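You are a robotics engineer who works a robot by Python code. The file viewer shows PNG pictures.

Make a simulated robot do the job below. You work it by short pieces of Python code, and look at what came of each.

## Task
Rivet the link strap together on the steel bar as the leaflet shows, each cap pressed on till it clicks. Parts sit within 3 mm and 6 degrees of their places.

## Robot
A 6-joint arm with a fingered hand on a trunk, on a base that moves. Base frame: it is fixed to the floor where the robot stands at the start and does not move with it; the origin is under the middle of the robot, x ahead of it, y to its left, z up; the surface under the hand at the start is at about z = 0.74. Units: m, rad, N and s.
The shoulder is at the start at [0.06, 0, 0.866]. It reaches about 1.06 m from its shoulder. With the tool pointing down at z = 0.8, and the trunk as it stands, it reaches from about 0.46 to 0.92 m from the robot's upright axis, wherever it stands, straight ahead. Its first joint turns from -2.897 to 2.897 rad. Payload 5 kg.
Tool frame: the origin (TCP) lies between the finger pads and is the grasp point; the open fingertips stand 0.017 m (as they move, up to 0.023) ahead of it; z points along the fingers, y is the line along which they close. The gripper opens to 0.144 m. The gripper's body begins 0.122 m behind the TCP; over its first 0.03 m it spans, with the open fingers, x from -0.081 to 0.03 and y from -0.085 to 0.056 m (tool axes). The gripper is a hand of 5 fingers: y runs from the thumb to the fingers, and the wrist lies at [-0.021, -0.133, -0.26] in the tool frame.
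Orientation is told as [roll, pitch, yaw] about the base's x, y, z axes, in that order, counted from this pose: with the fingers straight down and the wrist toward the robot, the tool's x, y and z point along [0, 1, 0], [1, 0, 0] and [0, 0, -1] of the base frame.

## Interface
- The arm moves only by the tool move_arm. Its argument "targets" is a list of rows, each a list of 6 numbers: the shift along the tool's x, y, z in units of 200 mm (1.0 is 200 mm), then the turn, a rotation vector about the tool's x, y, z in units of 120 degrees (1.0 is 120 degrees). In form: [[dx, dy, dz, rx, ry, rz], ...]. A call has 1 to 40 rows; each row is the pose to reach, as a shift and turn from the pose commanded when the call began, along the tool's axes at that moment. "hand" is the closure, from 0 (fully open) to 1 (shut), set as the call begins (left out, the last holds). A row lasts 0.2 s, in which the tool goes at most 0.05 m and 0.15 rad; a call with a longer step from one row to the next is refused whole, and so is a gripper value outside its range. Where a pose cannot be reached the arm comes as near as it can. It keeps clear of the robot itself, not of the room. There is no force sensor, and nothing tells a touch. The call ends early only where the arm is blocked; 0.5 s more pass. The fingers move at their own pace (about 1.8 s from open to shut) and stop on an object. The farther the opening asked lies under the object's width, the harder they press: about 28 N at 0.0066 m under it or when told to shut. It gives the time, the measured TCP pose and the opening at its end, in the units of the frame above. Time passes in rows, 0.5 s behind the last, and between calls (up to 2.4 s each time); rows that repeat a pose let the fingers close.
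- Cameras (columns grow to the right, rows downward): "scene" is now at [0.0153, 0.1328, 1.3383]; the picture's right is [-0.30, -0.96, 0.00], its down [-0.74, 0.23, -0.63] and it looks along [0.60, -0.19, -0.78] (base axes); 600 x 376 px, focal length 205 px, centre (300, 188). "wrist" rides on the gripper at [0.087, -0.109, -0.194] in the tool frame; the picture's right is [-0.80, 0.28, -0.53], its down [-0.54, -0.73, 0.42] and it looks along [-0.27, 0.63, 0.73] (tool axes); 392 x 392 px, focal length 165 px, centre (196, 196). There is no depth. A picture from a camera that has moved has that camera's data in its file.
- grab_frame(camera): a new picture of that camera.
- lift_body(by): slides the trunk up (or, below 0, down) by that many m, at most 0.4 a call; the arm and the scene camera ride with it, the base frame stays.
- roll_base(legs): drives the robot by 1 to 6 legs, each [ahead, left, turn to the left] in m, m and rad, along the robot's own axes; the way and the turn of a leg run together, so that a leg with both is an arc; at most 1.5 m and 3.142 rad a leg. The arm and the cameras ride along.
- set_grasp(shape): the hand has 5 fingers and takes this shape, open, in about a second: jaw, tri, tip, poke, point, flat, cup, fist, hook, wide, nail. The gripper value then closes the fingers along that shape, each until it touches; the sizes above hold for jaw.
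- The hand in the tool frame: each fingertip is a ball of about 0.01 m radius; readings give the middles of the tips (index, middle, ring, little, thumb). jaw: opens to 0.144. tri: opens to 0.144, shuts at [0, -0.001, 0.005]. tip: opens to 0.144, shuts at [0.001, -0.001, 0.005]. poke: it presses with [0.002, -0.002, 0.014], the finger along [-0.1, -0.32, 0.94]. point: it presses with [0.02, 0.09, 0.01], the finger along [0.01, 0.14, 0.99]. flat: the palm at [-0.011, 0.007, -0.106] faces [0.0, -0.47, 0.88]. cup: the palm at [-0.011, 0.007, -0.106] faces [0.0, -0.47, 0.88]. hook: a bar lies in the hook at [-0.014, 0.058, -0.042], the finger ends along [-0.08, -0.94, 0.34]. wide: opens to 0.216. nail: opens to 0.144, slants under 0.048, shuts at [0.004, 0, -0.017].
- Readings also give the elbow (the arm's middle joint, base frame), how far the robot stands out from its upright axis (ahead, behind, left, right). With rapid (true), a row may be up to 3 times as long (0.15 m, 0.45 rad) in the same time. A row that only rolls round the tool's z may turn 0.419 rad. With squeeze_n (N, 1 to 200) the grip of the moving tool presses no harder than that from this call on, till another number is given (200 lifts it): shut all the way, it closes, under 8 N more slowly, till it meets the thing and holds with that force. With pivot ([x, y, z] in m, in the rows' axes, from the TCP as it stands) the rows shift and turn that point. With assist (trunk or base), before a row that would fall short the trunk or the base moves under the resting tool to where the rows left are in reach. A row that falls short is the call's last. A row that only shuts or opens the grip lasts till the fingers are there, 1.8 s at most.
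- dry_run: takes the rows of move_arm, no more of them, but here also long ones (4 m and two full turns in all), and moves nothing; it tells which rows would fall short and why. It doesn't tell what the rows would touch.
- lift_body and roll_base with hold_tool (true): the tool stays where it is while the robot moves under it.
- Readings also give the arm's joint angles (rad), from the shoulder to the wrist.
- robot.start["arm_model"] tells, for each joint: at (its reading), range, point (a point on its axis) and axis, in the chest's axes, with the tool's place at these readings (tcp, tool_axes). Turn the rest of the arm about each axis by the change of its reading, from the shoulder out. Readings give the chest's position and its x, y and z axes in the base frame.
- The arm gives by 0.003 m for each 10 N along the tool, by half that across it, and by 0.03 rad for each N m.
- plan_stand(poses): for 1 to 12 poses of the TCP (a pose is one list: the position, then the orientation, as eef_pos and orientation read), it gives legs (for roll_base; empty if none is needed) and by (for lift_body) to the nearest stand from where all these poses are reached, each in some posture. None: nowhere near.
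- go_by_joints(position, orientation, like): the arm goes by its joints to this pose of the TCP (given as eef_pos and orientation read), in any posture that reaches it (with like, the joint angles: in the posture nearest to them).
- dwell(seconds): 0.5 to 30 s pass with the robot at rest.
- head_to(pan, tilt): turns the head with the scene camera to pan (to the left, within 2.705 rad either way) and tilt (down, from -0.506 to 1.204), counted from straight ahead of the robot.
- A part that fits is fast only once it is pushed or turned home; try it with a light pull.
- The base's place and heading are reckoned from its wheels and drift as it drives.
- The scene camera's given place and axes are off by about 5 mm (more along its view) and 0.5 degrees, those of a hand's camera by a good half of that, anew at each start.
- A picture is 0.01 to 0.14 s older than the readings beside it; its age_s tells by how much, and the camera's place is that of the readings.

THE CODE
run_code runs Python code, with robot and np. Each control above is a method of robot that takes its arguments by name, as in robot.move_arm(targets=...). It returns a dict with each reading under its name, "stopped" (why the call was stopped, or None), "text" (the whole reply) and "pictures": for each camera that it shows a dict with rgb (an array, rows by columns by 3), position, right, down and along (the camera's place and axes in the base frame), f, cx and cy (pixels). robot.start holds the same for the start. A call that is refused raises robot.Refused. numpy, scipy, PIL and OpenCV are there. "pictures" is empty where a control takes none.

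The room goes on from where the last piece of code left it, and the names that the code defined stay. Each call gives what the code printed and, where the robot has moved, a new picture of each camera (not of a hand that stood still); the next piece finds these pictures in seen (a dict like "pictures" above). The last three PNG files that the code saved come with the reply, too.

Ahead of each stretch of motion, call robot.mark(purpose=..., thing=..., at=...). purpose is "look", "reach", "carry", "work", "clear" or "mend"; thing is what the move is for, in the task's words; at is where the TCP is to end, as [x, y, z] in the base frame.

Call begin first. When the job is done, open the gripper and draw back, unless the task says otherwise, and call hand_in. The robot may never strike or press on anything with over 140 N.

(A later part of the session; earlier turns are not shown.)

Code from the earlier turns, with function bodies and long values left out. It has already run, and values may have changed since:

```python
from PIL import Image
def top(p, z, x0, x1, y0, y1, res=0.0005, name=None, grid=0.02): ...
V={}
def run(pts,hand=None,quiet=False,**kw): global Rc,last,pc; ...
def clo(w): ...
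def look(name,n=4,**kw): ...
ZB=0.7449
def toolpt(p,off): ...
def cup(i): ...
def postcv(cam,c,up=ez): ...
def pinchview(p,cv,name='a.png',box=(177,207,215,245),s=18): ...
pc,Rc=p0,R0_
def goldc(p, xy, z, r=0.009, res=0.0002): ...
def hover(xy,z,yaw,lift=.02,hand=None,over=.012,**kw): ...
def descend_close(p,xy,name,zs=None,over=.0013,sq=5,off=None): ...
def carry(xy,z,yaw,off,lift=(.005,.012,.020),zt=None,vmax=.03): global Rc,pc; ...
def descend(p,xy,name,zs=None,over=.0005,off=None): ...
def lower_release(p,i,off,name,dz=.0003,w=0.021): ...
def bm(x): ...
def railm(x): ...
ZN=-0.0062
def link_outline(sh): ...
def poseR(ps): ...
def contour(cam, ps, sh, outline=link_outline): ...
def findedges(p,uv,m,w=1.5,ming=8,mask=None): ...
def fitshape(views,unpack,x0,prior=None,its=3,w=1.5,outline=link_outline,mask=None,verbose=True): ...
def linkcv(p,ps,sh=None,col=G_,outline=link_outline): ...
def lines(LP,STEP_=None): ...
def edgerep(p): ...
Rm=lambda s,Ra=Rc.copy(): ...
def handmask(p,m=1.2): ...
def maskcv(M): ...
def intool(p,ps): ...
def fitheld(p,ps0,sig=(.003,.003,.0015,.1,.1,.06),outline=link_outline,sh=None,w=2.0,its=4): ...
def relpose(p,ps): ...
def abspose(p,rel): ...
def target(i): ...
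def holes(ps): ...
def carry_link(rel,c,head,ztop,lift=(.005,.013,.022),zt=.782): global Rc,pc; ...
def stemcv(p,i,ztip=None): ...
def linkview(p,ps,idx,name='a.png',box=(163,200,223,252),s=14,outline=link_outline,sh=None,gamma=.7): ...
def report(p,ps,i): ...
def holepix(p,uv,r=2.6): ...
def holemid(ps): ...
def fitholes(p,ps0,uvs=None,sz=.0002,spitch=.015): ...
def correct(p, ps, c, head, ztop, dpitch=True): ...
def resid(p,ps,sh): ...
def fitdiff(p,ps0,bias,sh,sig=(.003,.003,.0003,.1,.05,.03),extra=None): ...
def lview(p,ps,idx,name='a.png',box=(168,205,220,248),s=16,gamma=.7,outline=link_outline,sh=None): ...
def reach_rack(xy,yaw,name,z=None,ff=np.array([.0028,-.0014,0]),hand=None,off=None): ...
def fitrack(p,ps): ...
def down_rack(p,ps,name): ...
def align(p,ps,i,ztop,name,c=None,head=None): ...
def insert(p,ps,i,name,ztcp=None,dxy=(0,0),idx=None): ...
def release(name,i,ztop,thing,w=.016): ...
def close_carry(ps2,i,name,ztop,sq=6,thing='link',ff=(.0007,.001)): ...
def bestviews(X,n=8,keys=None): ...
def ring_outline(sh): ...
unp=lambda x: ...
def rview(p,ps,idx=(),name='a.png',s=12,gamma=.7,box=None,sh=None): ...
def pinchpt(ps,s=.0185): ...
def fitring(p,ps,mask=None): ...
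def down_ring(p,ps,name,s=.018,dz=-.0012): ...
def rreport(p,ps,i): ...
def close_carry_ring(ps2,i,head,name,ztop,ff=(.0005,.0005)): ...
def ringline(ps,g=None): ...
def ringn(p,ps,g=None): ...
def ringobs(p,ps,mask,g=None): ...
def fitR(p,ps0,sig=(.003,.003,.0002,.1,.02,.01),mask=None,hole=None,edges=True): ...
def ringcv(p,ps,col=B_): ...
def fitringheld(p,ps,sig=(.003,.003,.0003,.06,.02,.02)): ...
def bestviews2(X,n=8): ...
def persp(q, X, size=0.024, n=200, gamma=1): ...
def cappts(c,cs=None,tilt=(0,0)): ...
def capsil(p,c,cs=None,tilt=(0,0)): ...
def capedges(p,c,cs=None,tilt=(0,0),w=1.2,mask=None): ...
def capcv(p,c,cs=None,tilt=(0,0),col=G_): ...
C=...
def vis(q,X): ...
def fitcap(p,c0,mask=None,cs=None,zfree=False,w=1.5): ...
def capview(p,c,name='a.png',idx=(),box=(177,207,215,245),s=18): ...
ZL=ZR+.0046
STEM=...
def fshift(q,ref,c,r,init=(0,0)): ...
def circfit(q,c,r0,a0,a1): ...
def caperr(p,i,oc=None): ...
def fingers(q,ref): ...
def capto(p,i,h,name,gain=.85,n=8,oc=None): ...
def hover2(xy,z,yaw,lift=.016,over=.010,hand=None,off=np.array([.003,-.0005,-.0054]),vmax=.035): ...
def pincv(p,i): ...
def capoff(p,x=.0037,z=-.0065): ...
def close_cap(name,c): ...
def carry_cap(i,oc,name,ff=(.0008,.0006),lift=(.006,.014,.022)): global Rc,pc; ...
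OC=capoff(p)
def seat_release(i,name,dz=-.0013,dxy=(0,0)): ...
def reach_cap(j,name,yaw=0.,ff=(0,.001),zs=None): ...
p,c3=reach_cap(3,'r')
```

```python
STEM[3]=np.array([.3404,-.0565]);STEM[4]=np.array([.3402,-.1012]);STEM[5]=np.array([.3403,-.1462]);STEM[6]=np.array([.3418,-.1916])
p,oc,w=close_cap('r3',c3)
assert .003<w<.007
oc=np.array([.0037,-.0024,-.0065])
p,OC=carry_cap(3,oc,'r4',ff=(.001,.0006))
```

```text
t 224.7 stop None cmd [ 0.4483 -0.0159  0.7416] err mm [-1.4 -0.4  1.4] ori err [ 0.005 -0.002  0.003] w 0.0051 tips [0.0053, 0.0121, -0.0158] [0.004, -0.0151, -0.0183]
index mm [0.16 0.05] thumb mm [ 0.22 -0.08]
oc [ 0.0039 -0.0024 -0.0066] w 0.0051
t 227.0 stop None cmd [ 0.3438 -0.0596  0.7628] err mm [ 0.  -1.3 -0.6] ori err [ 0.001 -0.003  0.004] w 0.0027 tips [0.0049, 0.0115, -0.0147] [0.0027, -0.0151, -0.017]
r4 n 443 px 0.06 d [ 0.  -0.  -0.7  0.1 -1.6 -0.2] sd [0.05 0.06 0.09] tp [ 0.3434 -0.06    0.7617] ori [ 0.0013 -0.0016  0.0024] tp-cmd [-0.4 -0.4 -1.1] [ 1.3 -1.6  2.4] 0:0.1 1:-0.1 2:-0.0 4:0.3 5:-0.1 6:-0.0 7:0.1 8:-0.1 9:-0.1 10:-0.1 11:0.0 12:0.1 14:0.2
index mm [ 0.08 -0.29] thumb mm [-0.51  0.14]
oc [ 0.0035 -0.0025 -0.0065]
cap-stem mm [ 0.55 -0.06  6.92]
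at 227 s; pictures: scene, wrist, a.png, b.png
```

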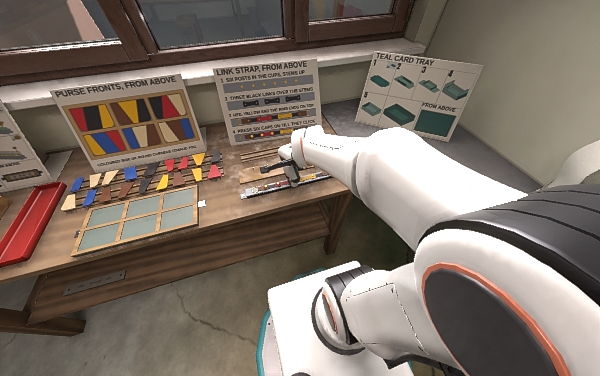

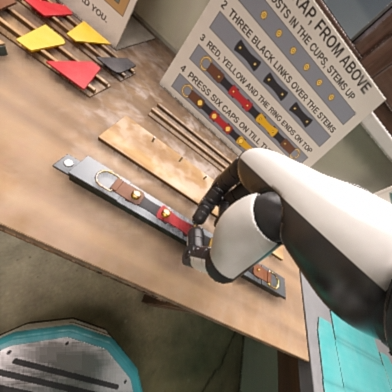

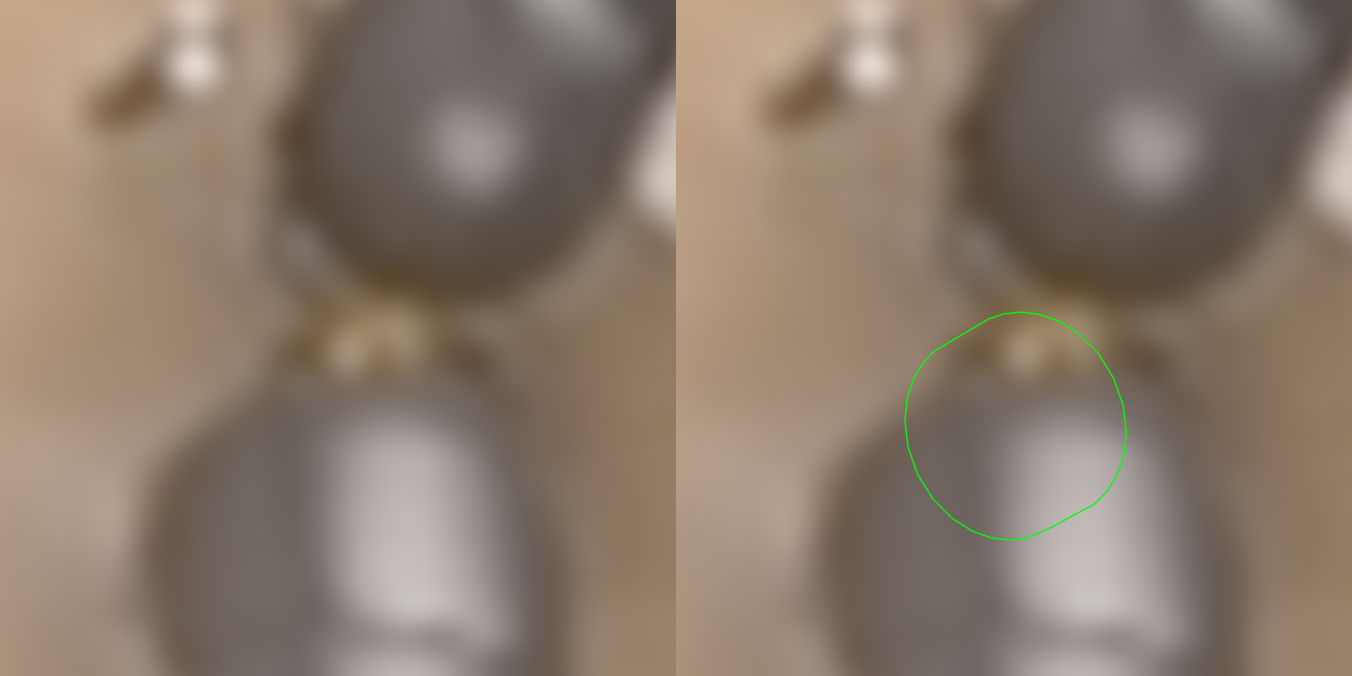

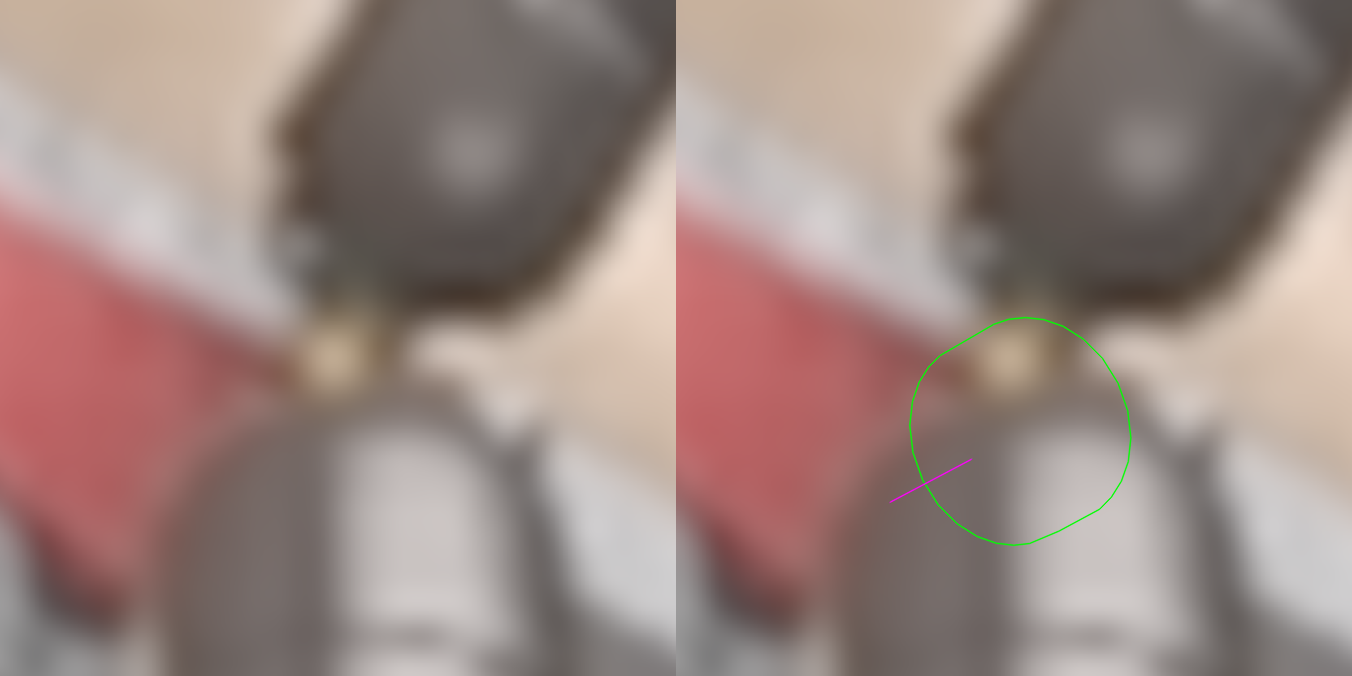

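```python
p=capto(p,3,.0025,'r6',gain=.8);fingers(p,V['r4']);capview(p,toolpt(p,OC),idx=(3,),box=(182,212,208,238),s=26);
```

```text
t 227.9 stop None cmd [ 0.3434 -0.0595  0.7583] err mm [-0.3 -0.7  0.3] ori err [ 0.    -0.001  0.004] w 0.0027 tips [0.0049, 0.0115, -0.0147] [0.0027, -0.0151, -0.017]
r6 n 445 px 0.07 d [-0.2  1.7  0.6  1.  -0.7 -0.8] sd [0.06 0.06 0.09] tp [ 0.3429 -0.06    0.7583] ori [ 0.0001 -0.0006  0.0029] tp-cmd [-0.4 -0.4 -0.1] [ 0.1 -0.6  2.9] 0:0.1 1:-0.2 2:-0.1 4:0.4 5:-0.1 6:0.0 7:0.0 8:-0.0 9:-0.1 10:-0.1 11:0.0 12:0.1 14:0.2
cap-stem mm [ 0.05 -0.01  3.5 ]
index mm [ 0.04 -0.03] thumb mm [-0.08  0.03]
at 228 s; pictures: scene, wrist, a.png
```

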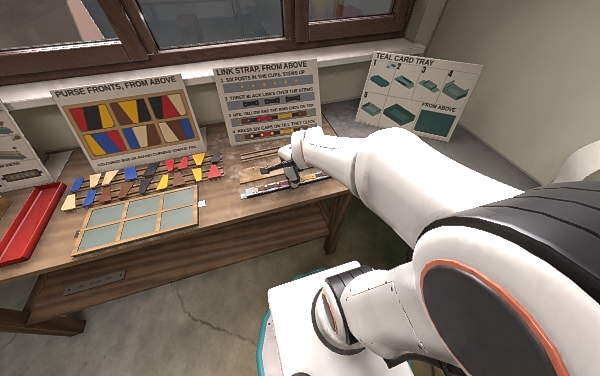

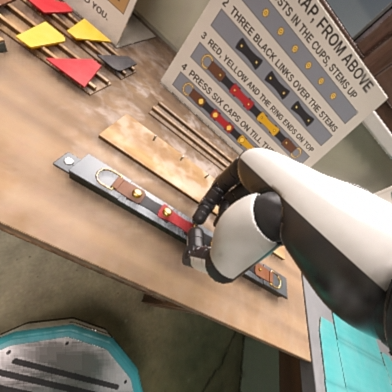

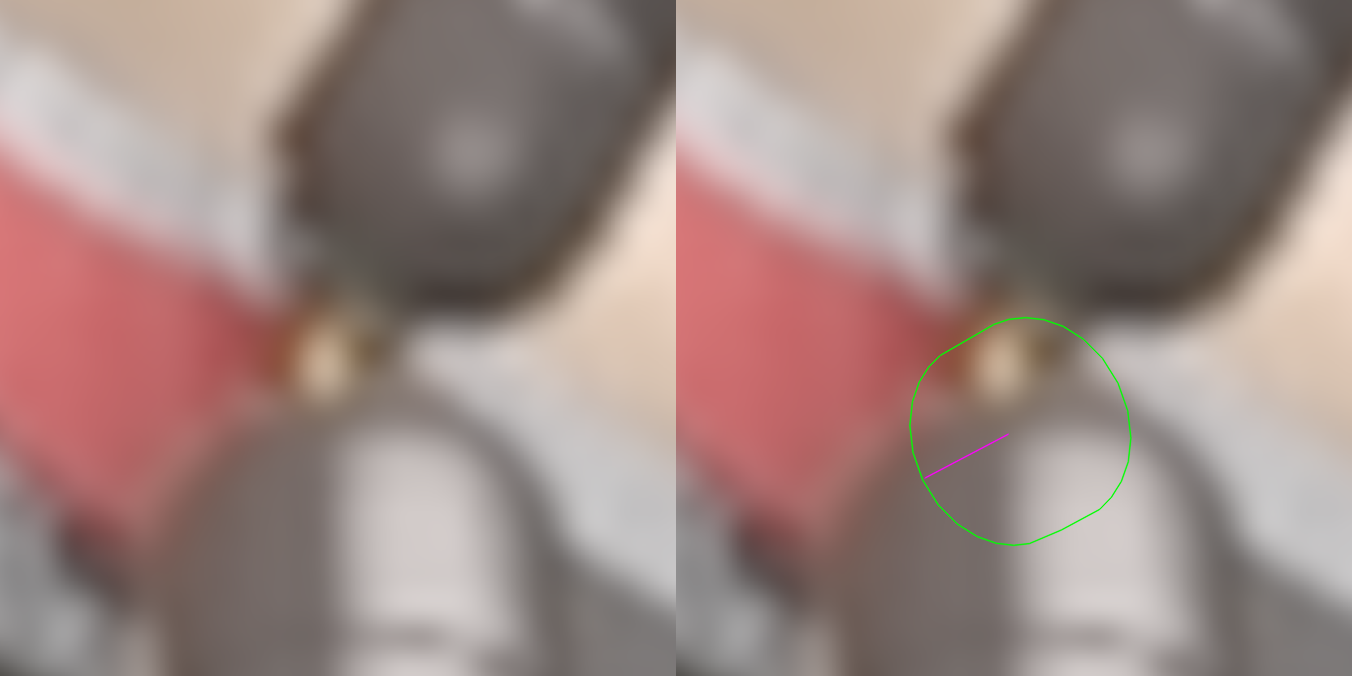

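```python
run([(pc+[0,-.0003,-.0012],Rc),(pc+[0,-.0003,-.0026],Rc)]);p=look('r7',n=8);caperr(p,3);fingers(p,V['r6']);capview(p,toolpt(p,OC),idx=(3,),box=(182,212,208,238),s=26);
```

```text
t 228.5 stop None cmd [ 0.3434 -0.0598  0.7557] err mm [-0.5 -2.3  0.7] ori err [ 0.    -0.001  0.004] w 0.0026 tips [0.0046, 0.0113, -0.0153] [0.0027, -0.0151, -0.017]
r7 n 445 px 0.06 d [ 0.3  0.1  0.2  1.8 -0.8 -1.4] sd [0.06 0.06 0.09] tp [ 0.3435 -0.0609  0.7561] ori [-0.0002 -0.0007  0.0031] tp-cmd [ 0.1 -1.   0.3] [-0.2 -0.7  3.1] 0:0.0 1:-0.2 2:0.1 4:0.3 5:-0.1 6:-0.0 7:0.0 8:-0.0 9:-0.1 10:-0.1 11:0.0 12:0.1 14:0.2
cap-stem mm [ 0.59 -0.91  1.31]
index mm [ 0.04 -0.32] thumb mm [-0.03  0.07]
at 229 s; pictures: scene, wrist, a.png
```

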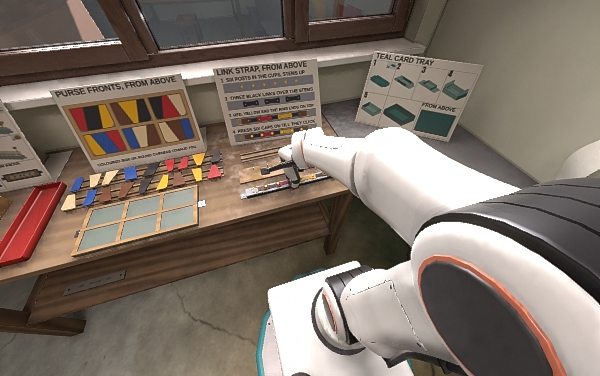

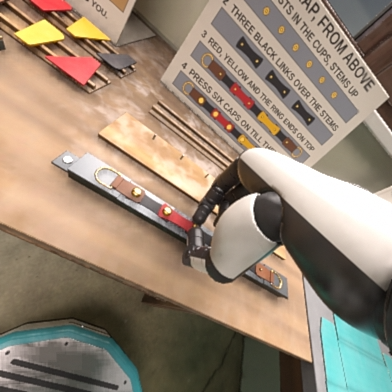

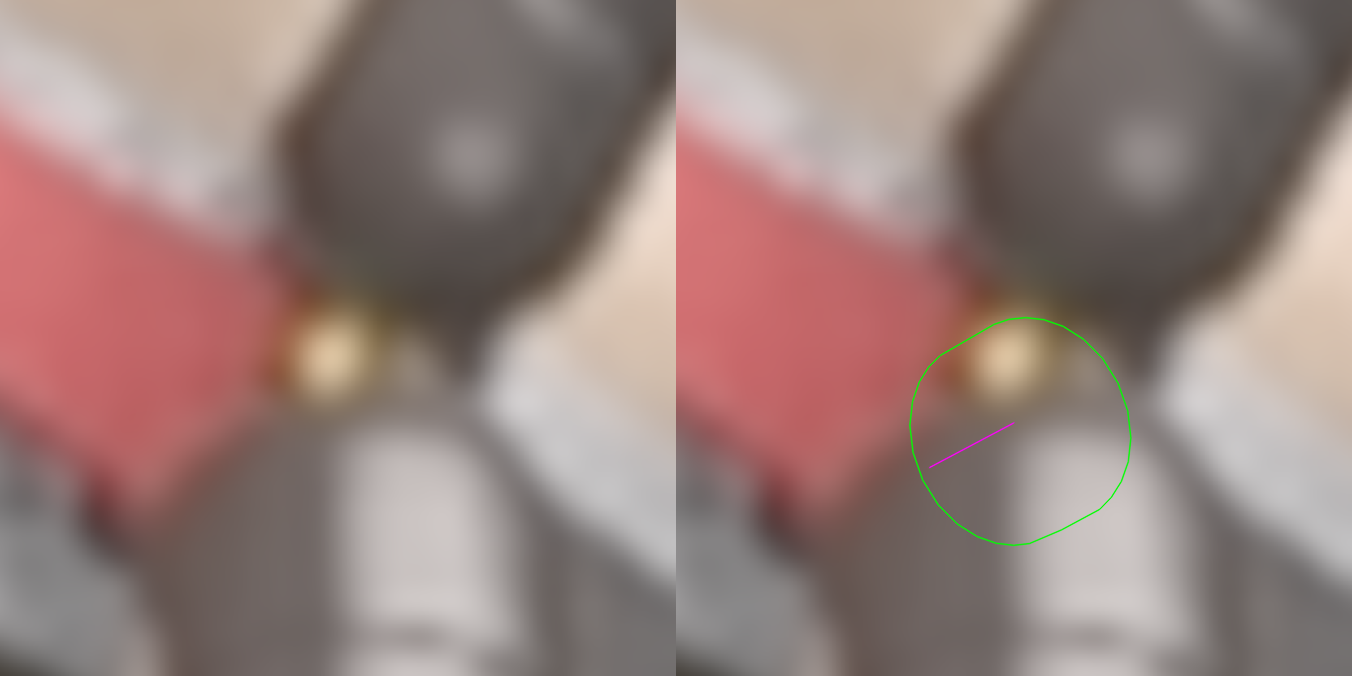

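```python
def rel_cap(i,name):
    robot.mark(purpose='clear',thing='cap',at=[float(v) for v in pc+[0,0,.016]])
    run([(pc,Rc)],hand=clo(.021))
    p=look(name+'8',n=10,verbose=False);capview(p,np.r_[STEM[i],ZL+.002],'c.png',idx=(i,),box=(180,212,210,238),s=24);return p
p=rel_cap(3,'r')
```

```text
t 230.3 stop None cmd [ 0.3434 -0.0598  0.7557] err mm [-0.4 -2.2  0.3] ori err [ 0.    -0.001  0.004] w 0.0205 tips [0.0042, 0.0202, -0.0152] [0.0026, -0.022, -0.0179]
at 230 s; pictures: scene, wrist, c.png
```

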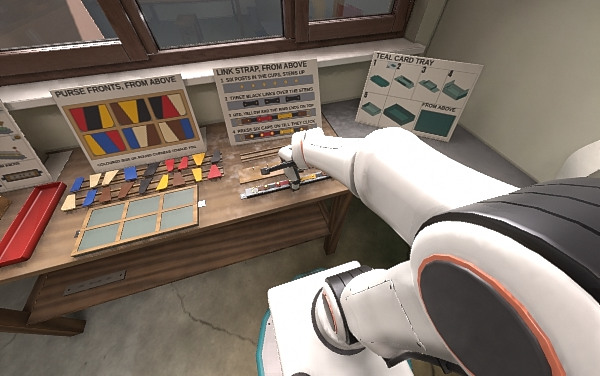

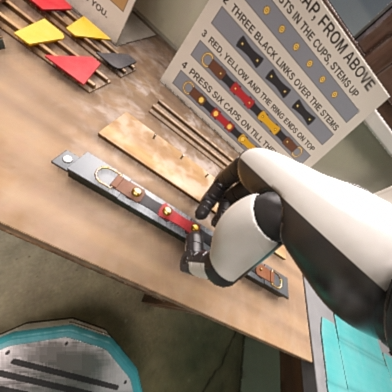

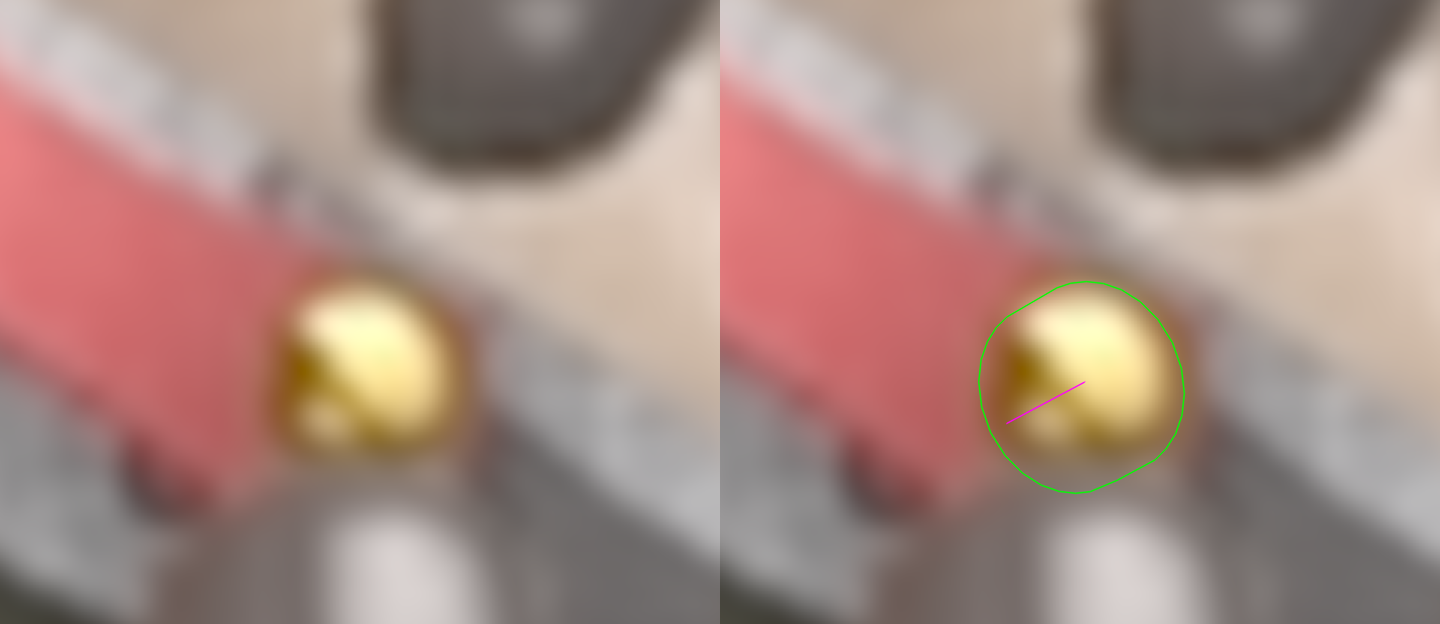

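```python
c=C[4];robot.mark(purpose='reach',thing='cap',at=[float(c[0])+.001,float(c[1])-.003,float(c[2]+ZN)])
hover2(c[:2]+[.0005,.0005],c[2]+ZN+.0115,0.,over=.012,hand=clo(.011))
p=look('s1',n=8);cf=fitcap(p,c);capview(p,c);fingers(p,V['p4'])
top(p,ZB,.44,.48,-.15,-.09,.0001,'b.png',.005);
```

```text
t 232.3 stop None cmd [ 0.4625 -0.1264  0.7532] err mm [-0.6 -2.6 -0.9] ori err [0.001 0.004 0.003] w 0.0106 tips [0.004, 0.0156, -0.0152] [0.0029, -0.0171, -0.0177]
s1 n 331 px 0.07 d [ 0.7 -0.3 -0.5 -0.4  0.1  0.1] sd [0.02 0.05 0.04] tp [ 0.4632 -0.1278  0.7519] ori [0.0017 0.0037 0.0044] tp-cmd [ 0.8 -1.4 -1.3] [1.6 3.7 4.4] 0:-0.2 1:-0.0 3:-0.2 4:-0.4 5:0.3 7:0.6 11:0.2 12:-0.0 13:0.2 14:-0.0 15:-0.1
cap [ 0.4635 -0.1232  0.7479] n 10 rms 0.15 in tool [0.0046 0.0003 0.004 ]
index mm [-0.26  3.6 ] thumb mm [-0.32 -2.08]
at 232 s; pictures: scene, wrist, a.png, b.png
```

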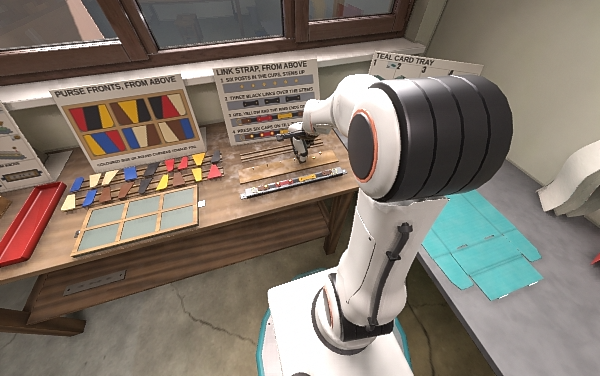

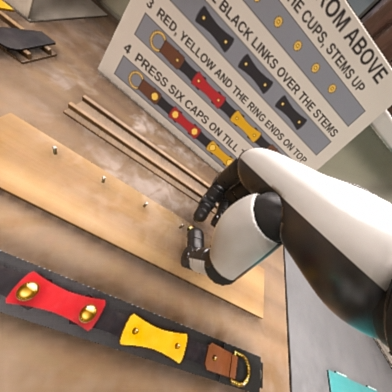

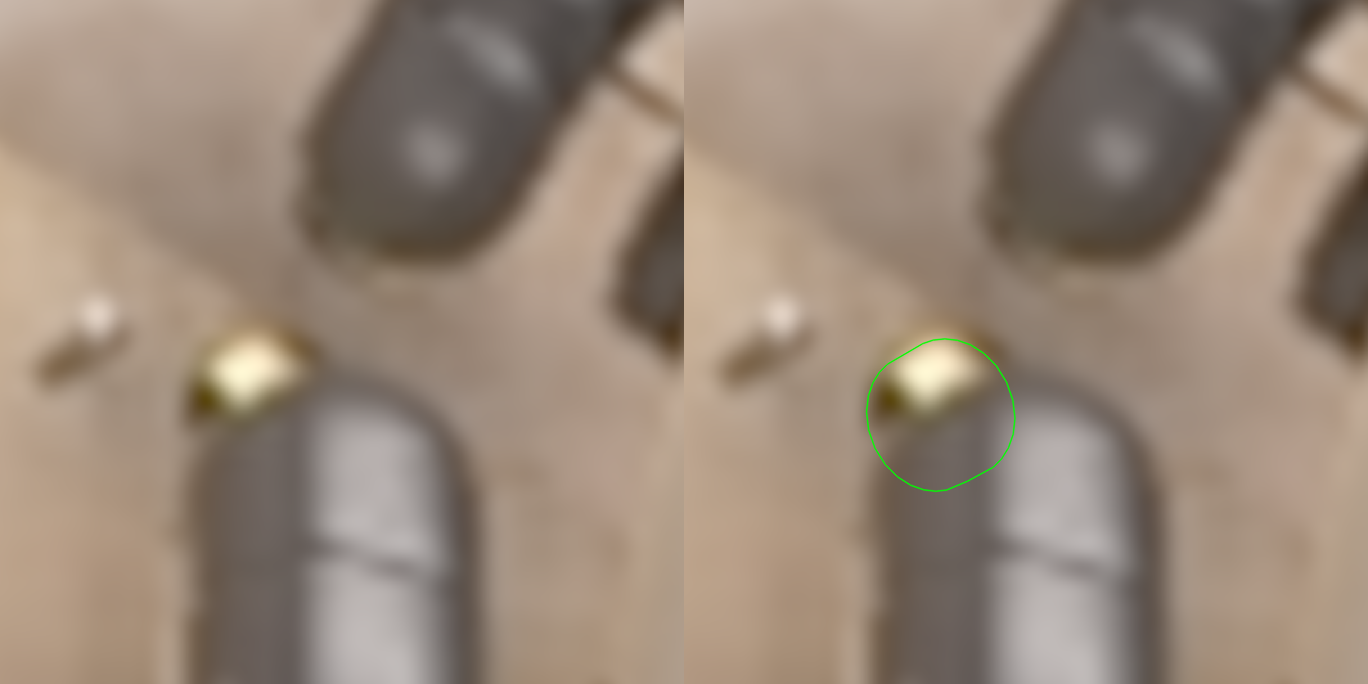

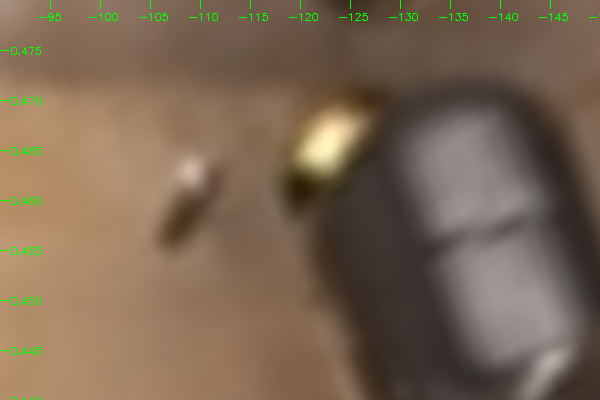

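```python
cm=np.array([.4619,-.1237])
p=descend(p,cm,'s2',off=np.array([.0033,-.0006,-.0054]),over=.0003)
c4=np.r_[cm,ZB];cf=fitcap(p,c4);capview(p,c4);fingers(p,V['s1'])
Image.fromarray(np.vstack([top(V[k],ZL,.322,.360,-.22,-.04,.0001,None,.005) for k in ['s1','s2']])).save('b.png');print(p['position'])
```

```text
t 233.4 stop None cmd [ 0.4617 -0.1256  0.7427] err mm [ 0.2 -1.6  1.9] ori err [0.003 0.    0.004] w 0.0106 tips [0.004, 0.0156, -0.0152] [0.0029, -0.0171, -0.0177]
s2 n 330 px 0.07 d [-0.5  0.1 -0.4  1.8 -0.9  0.2] sd [0.02 0.05 0.04] tp [ 0.4622 -0.1265  0.7424] ori [0.0007 0.0006 0.0035] tp-cmd [ 0.4 -0.9 -0.3] [0.7 0.6 3.5] 0:-0.1 1:0.0 3:0.3 4:-0.3 5:0.3 7:-0.1 11:0.1 12:-0.0 13:0.1 14:-0.0 15:-0.1
part in tool [ 0.0028 -0.0002 -0.0055]
cap [ 0.4629 -0.1236  0.7479] n 8 rms 0.11 in tool [ 0.0029  0.0007 -0.0055]
index mm [-0.06  0.11] thumb mm [-0.17 -0.08]
[ 0.3494 -0.0384  0.9384]
at 233 s; pictures: scene, wrist, a.png, b.png
```

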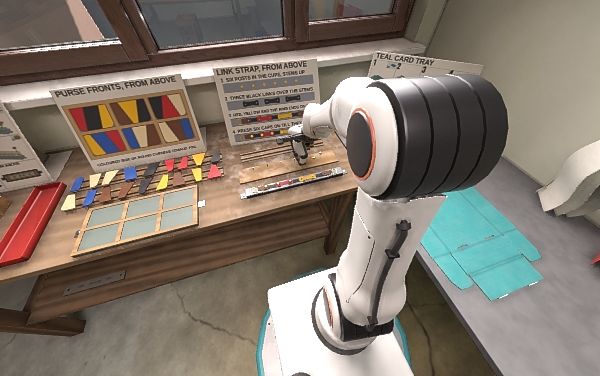

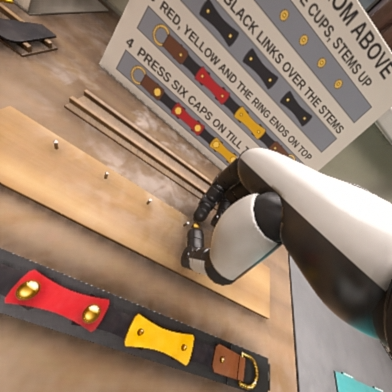

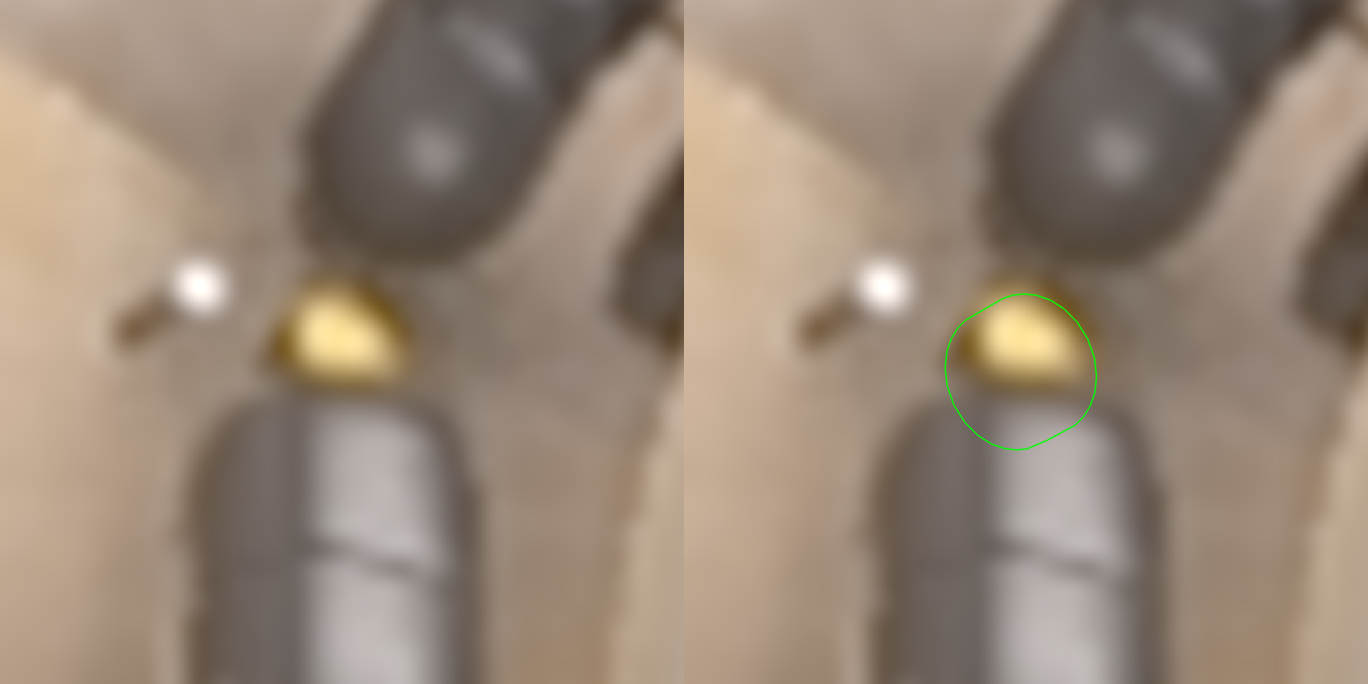

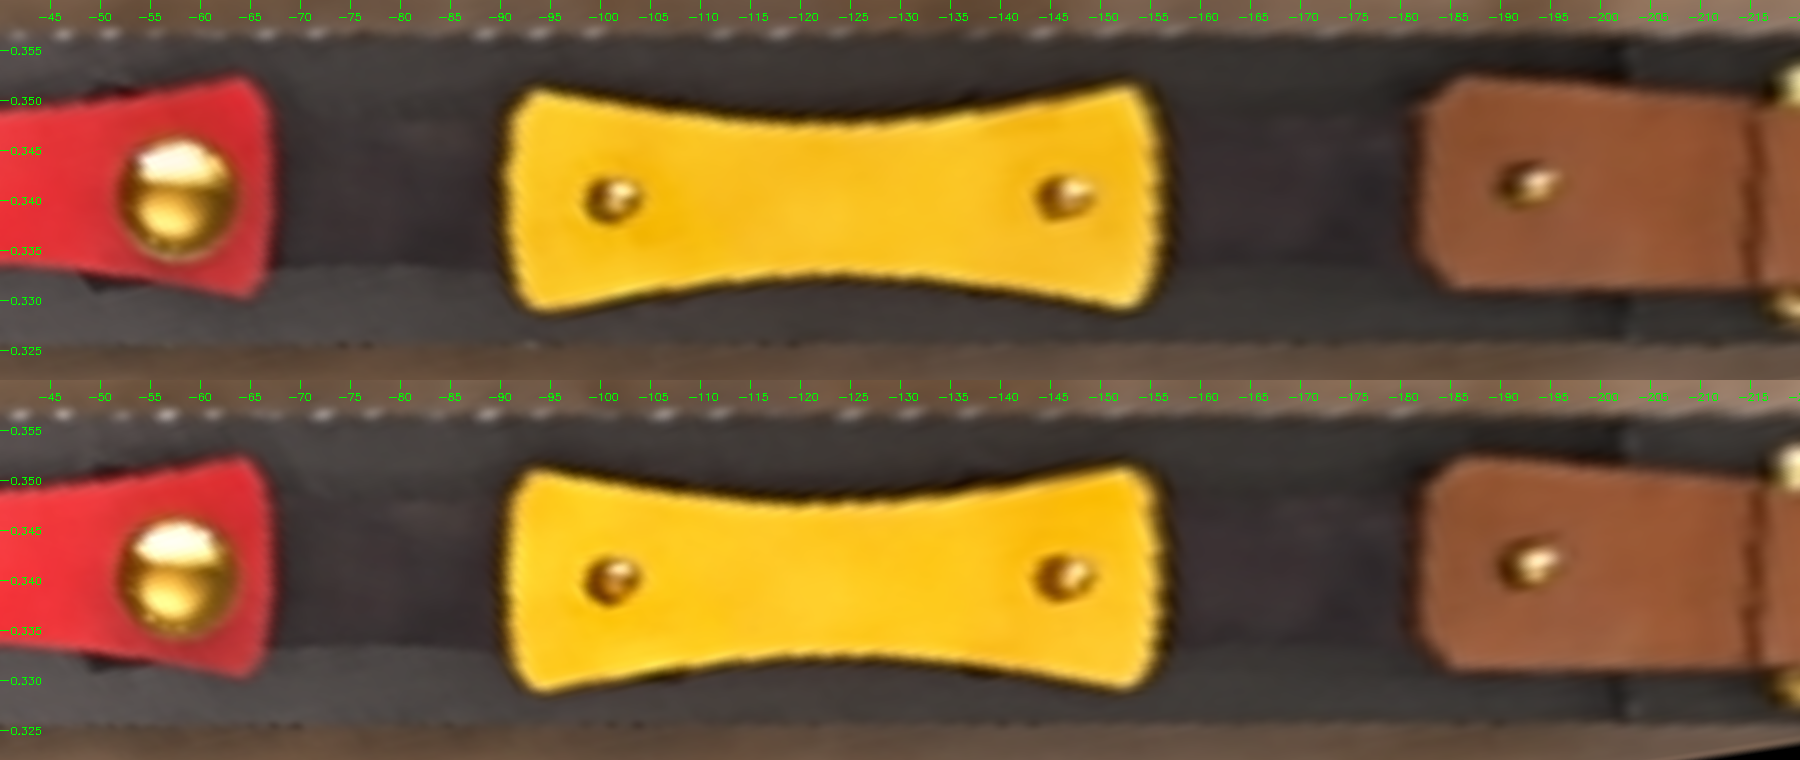

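```python
STEM[4]=np.array([.3403,-.1011]);STEM[5]=np.array([.3404,-.1460]);STEM[6]=np.array([.3415,-.1914])
t=pc+[0,0,-.0008]
r=run([(t,Rc)]*3,hand=1,squeeze_n=5)
p=look('s3',n=10,verbose=False);oc=capoff(p,z=p['tp'][2]-ZB);print(oc,r['width']);capview(p,toolpt(p,oc),box=(182,212,208,238),s=26)
assert .002<r['width']<.007 and abs(oc[1]+.0024)<.0012
oc=np.array([.0037,-.0024,np.clip(oc[2],-.0066,-.0055)])
p,OC=carry_cap(4,oc,'s4',ff=(.0008,.0008))
```

```text
t 234.9 stop None cmd [ 0.4617 -0.1256  0.7419] err mm [ 0.5 -1.5  0.8] ori err [0.001 0.    0.004] w 0.0049 tips [0.0046, 0.0127, -0.0164] [0.0032, -0.0151, -0.018]
index mm [-0.04 -0.04] thumb mm [-0.8   0.26]
[ 0.0033 -0.0023 -0.0062] 0.0049
t 237.2 stop None cmd [ 0.3435 -0.104   0.763 ] err mm [-1.2 -2.4  0.9] ori err [ 0.003 -0.002  0.004] w 0.0048 tips [0.0046, 0.0127, -0.0164] [0.0032, -0.0151, -0.018]
s4 n 424 px 0.06 d [ 0.3 -0.4 -0.7  1.5 -0.5  0.3] sd [0.07 0.1  0.14] tp [ 0.3435 -0.1072  0.7626] ori [ 0.0005 -0.0029  0.0037] tp-cmd [ 0.  -3.2 -0.5] [ 0.5 -2.9  3.7] 0:0.1 1:-0.1 2:0.1 4:0.4 5:-0.1 6:-0.5 8:-0.1 9:-0.0 10:-0.2 12:0.1 14:0.2
index mm [-0.04  0.1 ] thumb mm [-0.6   0.62]
oc [ 0.0034 -0.002  -0.0062]
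cap-stem mm [ 1.17 -2.73  7.54]
at 237 s; pictures: scene, wrist, a.png, b.png
```

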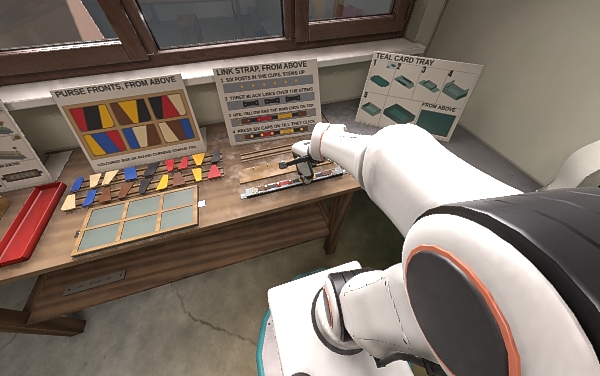

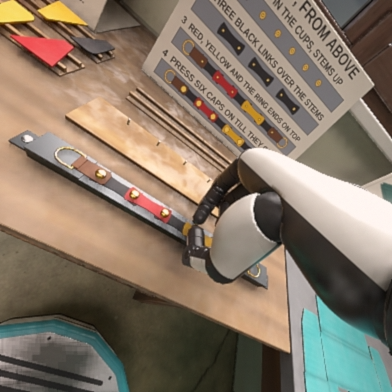

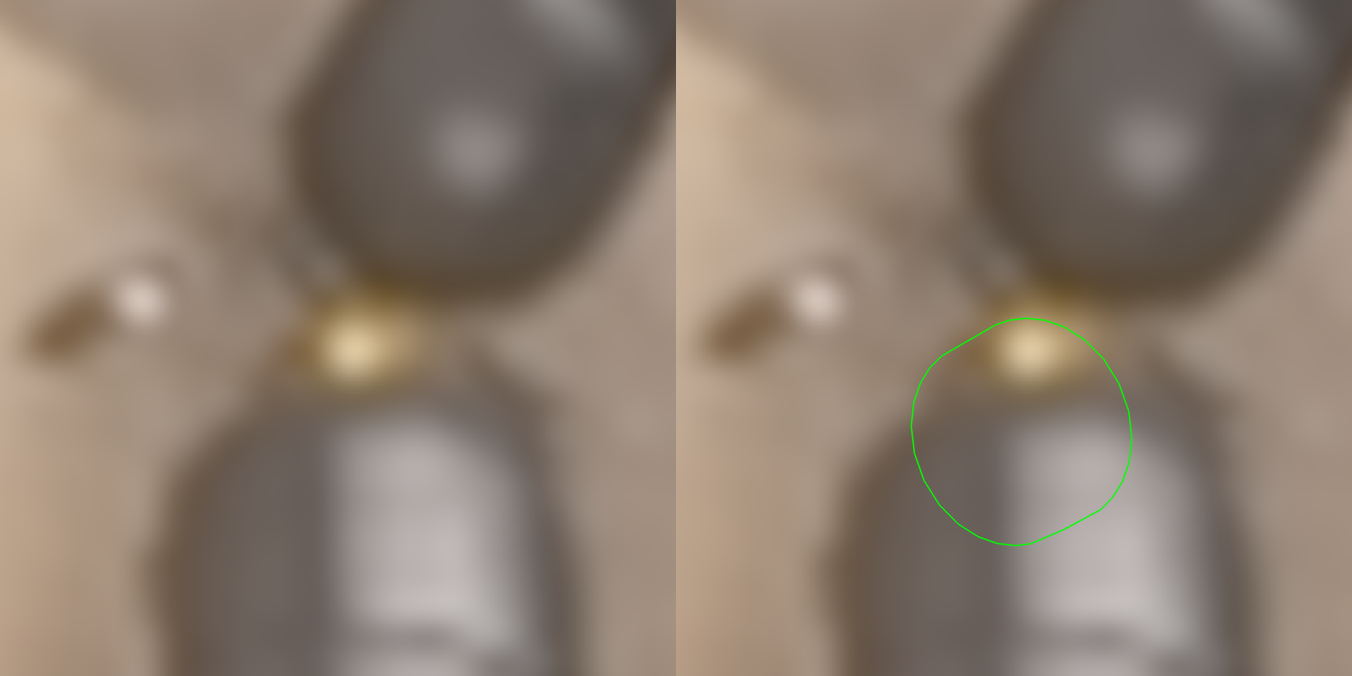

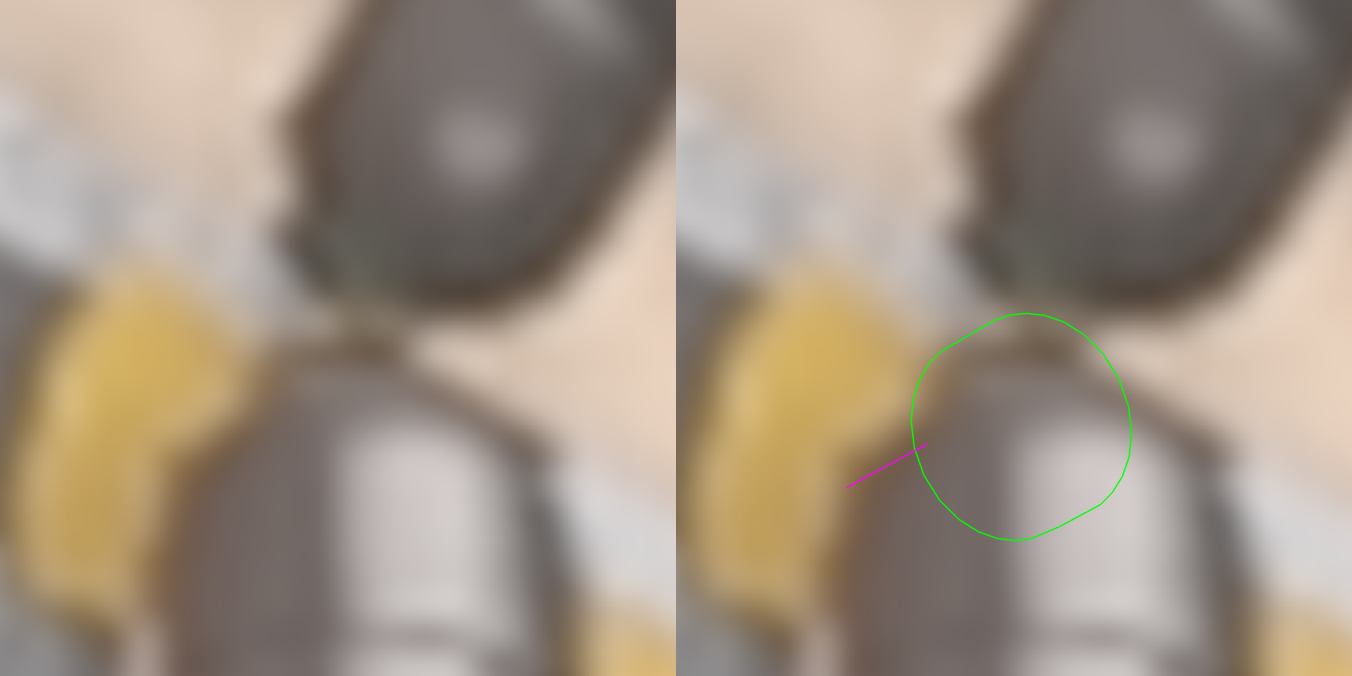

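```python
OC=np.array([.0036,-.0021,-.0062]);t=pc+[-.001,.0013,-.0018]
run([(t+[0,0,.0009],Rc),(t,Rc)]);p=look('s5',n=8);caperr(p,4);fingers(p,V['s4']);capview(p,toolpt(p,OC),idx=(4,),box=(182,212,208,238),s=26);
```

```text
t 237.9 stop None cmd [ 0.3425 -0.1027  0.7612] err mm [-0.4 -1.8  0.3] ori err [0.001 0.    0.004] w 0.0048 tips [0.0046, 0.0127, -0.0164] [0.0032, -0.0151, -0.018]
s5 n 423 px 0.07 d [ 0.6  1.4 -0.2  1.9  0.9  0.6] sd [0.07 0.1  0.14] tp [ 0.3428 -0.1047  0.7611] ori [-0.0005 -0.0003  0.0042] tp-cmd [ 0.3 -2.  -0.2] [-0.5 -0.3  4.2] 0:0.1 1:-0.1 2:0.1 4:0.4 5:-0.1 6:-0.7 8:-0.1 9:0.1 10:-0.2 12:0.1 14:0.2
cap-stem mm [ 0.43 -0.01  6.03]
index mm [-0.02 -0.04] thumb mm [ 0.04 -0.03]
at 238 s; pictures: scene, wrist, a.png
```

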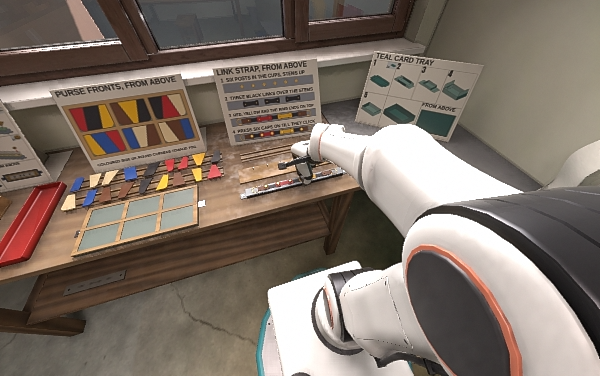

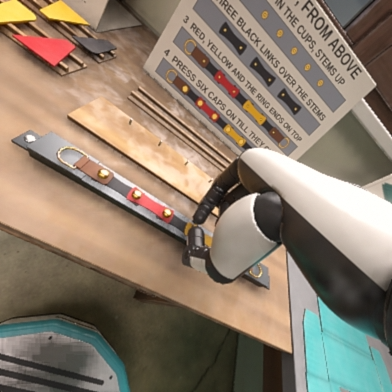

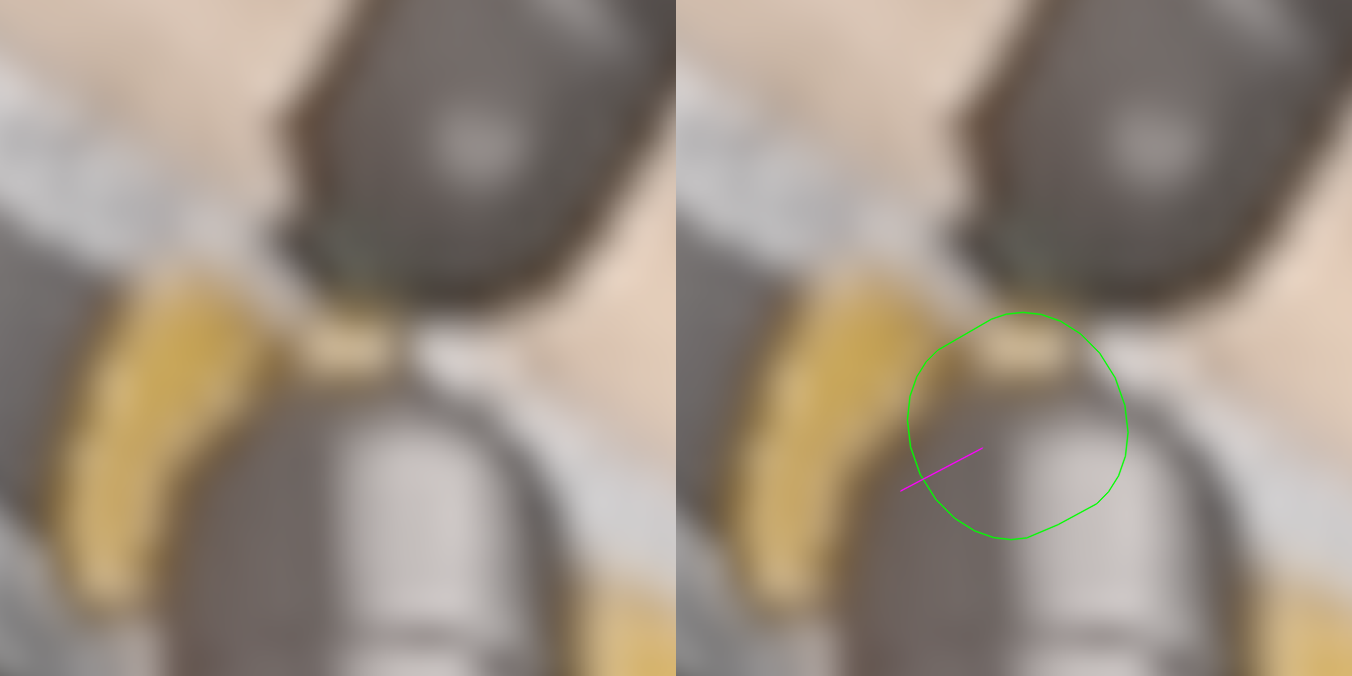

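```python
def cap_down(p,i,name,h=.0011,gain=.8):
    e=toolpt(p,OC)-np.r_[STEM[i],ZL+h];t=pc-e*[gain,gain,1];dz=t[2]-pc[2]
    run([(np.r_[t[:2],pc[2]+dz*s],Rc) for s in (.25,.6,1)]);q=look(name,n=8);caperr(q,i);fingers(q,p)
    capview(q,toolpt(q,OC),idx=(i,),box=(182,212,208,238),s=26);return q
p=cap_down(p,4,'s7')
```

```text
t 238.9 stop None cmd [ 0.3422 -0.1027  0.7563] err mm [-0.9 -0.4  1.4] ori err [0.001 0.    0.004] w 0.0048 tips [0.0046, 0.0127, -0.0164] [0.0032, -0.0151, -0.018]
s7 n 425 px 0.07 d [ 1.2  1.1 -0.1  1.1  0.1  0.9] sd [0.06 0.08 0.1 ] tp [ 0.3424 -0.1043  0.756 ] ori [ 0.0005 -0.0002  0.0039] tp-cmd [ 0.2 -1.6 -0.3] [ 0.5 -0.2  3.9] 0:0.1 1:-0.1 2:0.2 4:0.4 5:-0.1 6:-0.4 7:0.4 8:-0.1 9:0.1 10:-0.1 12:0.1 14:0.2
cap-stem mm [-0.05  0.42  0.97]
index mm [-0.04  0.05] thumb mm [-0.06 -0.01]
at 239 s; pictures: scene, wrist, a.png
```

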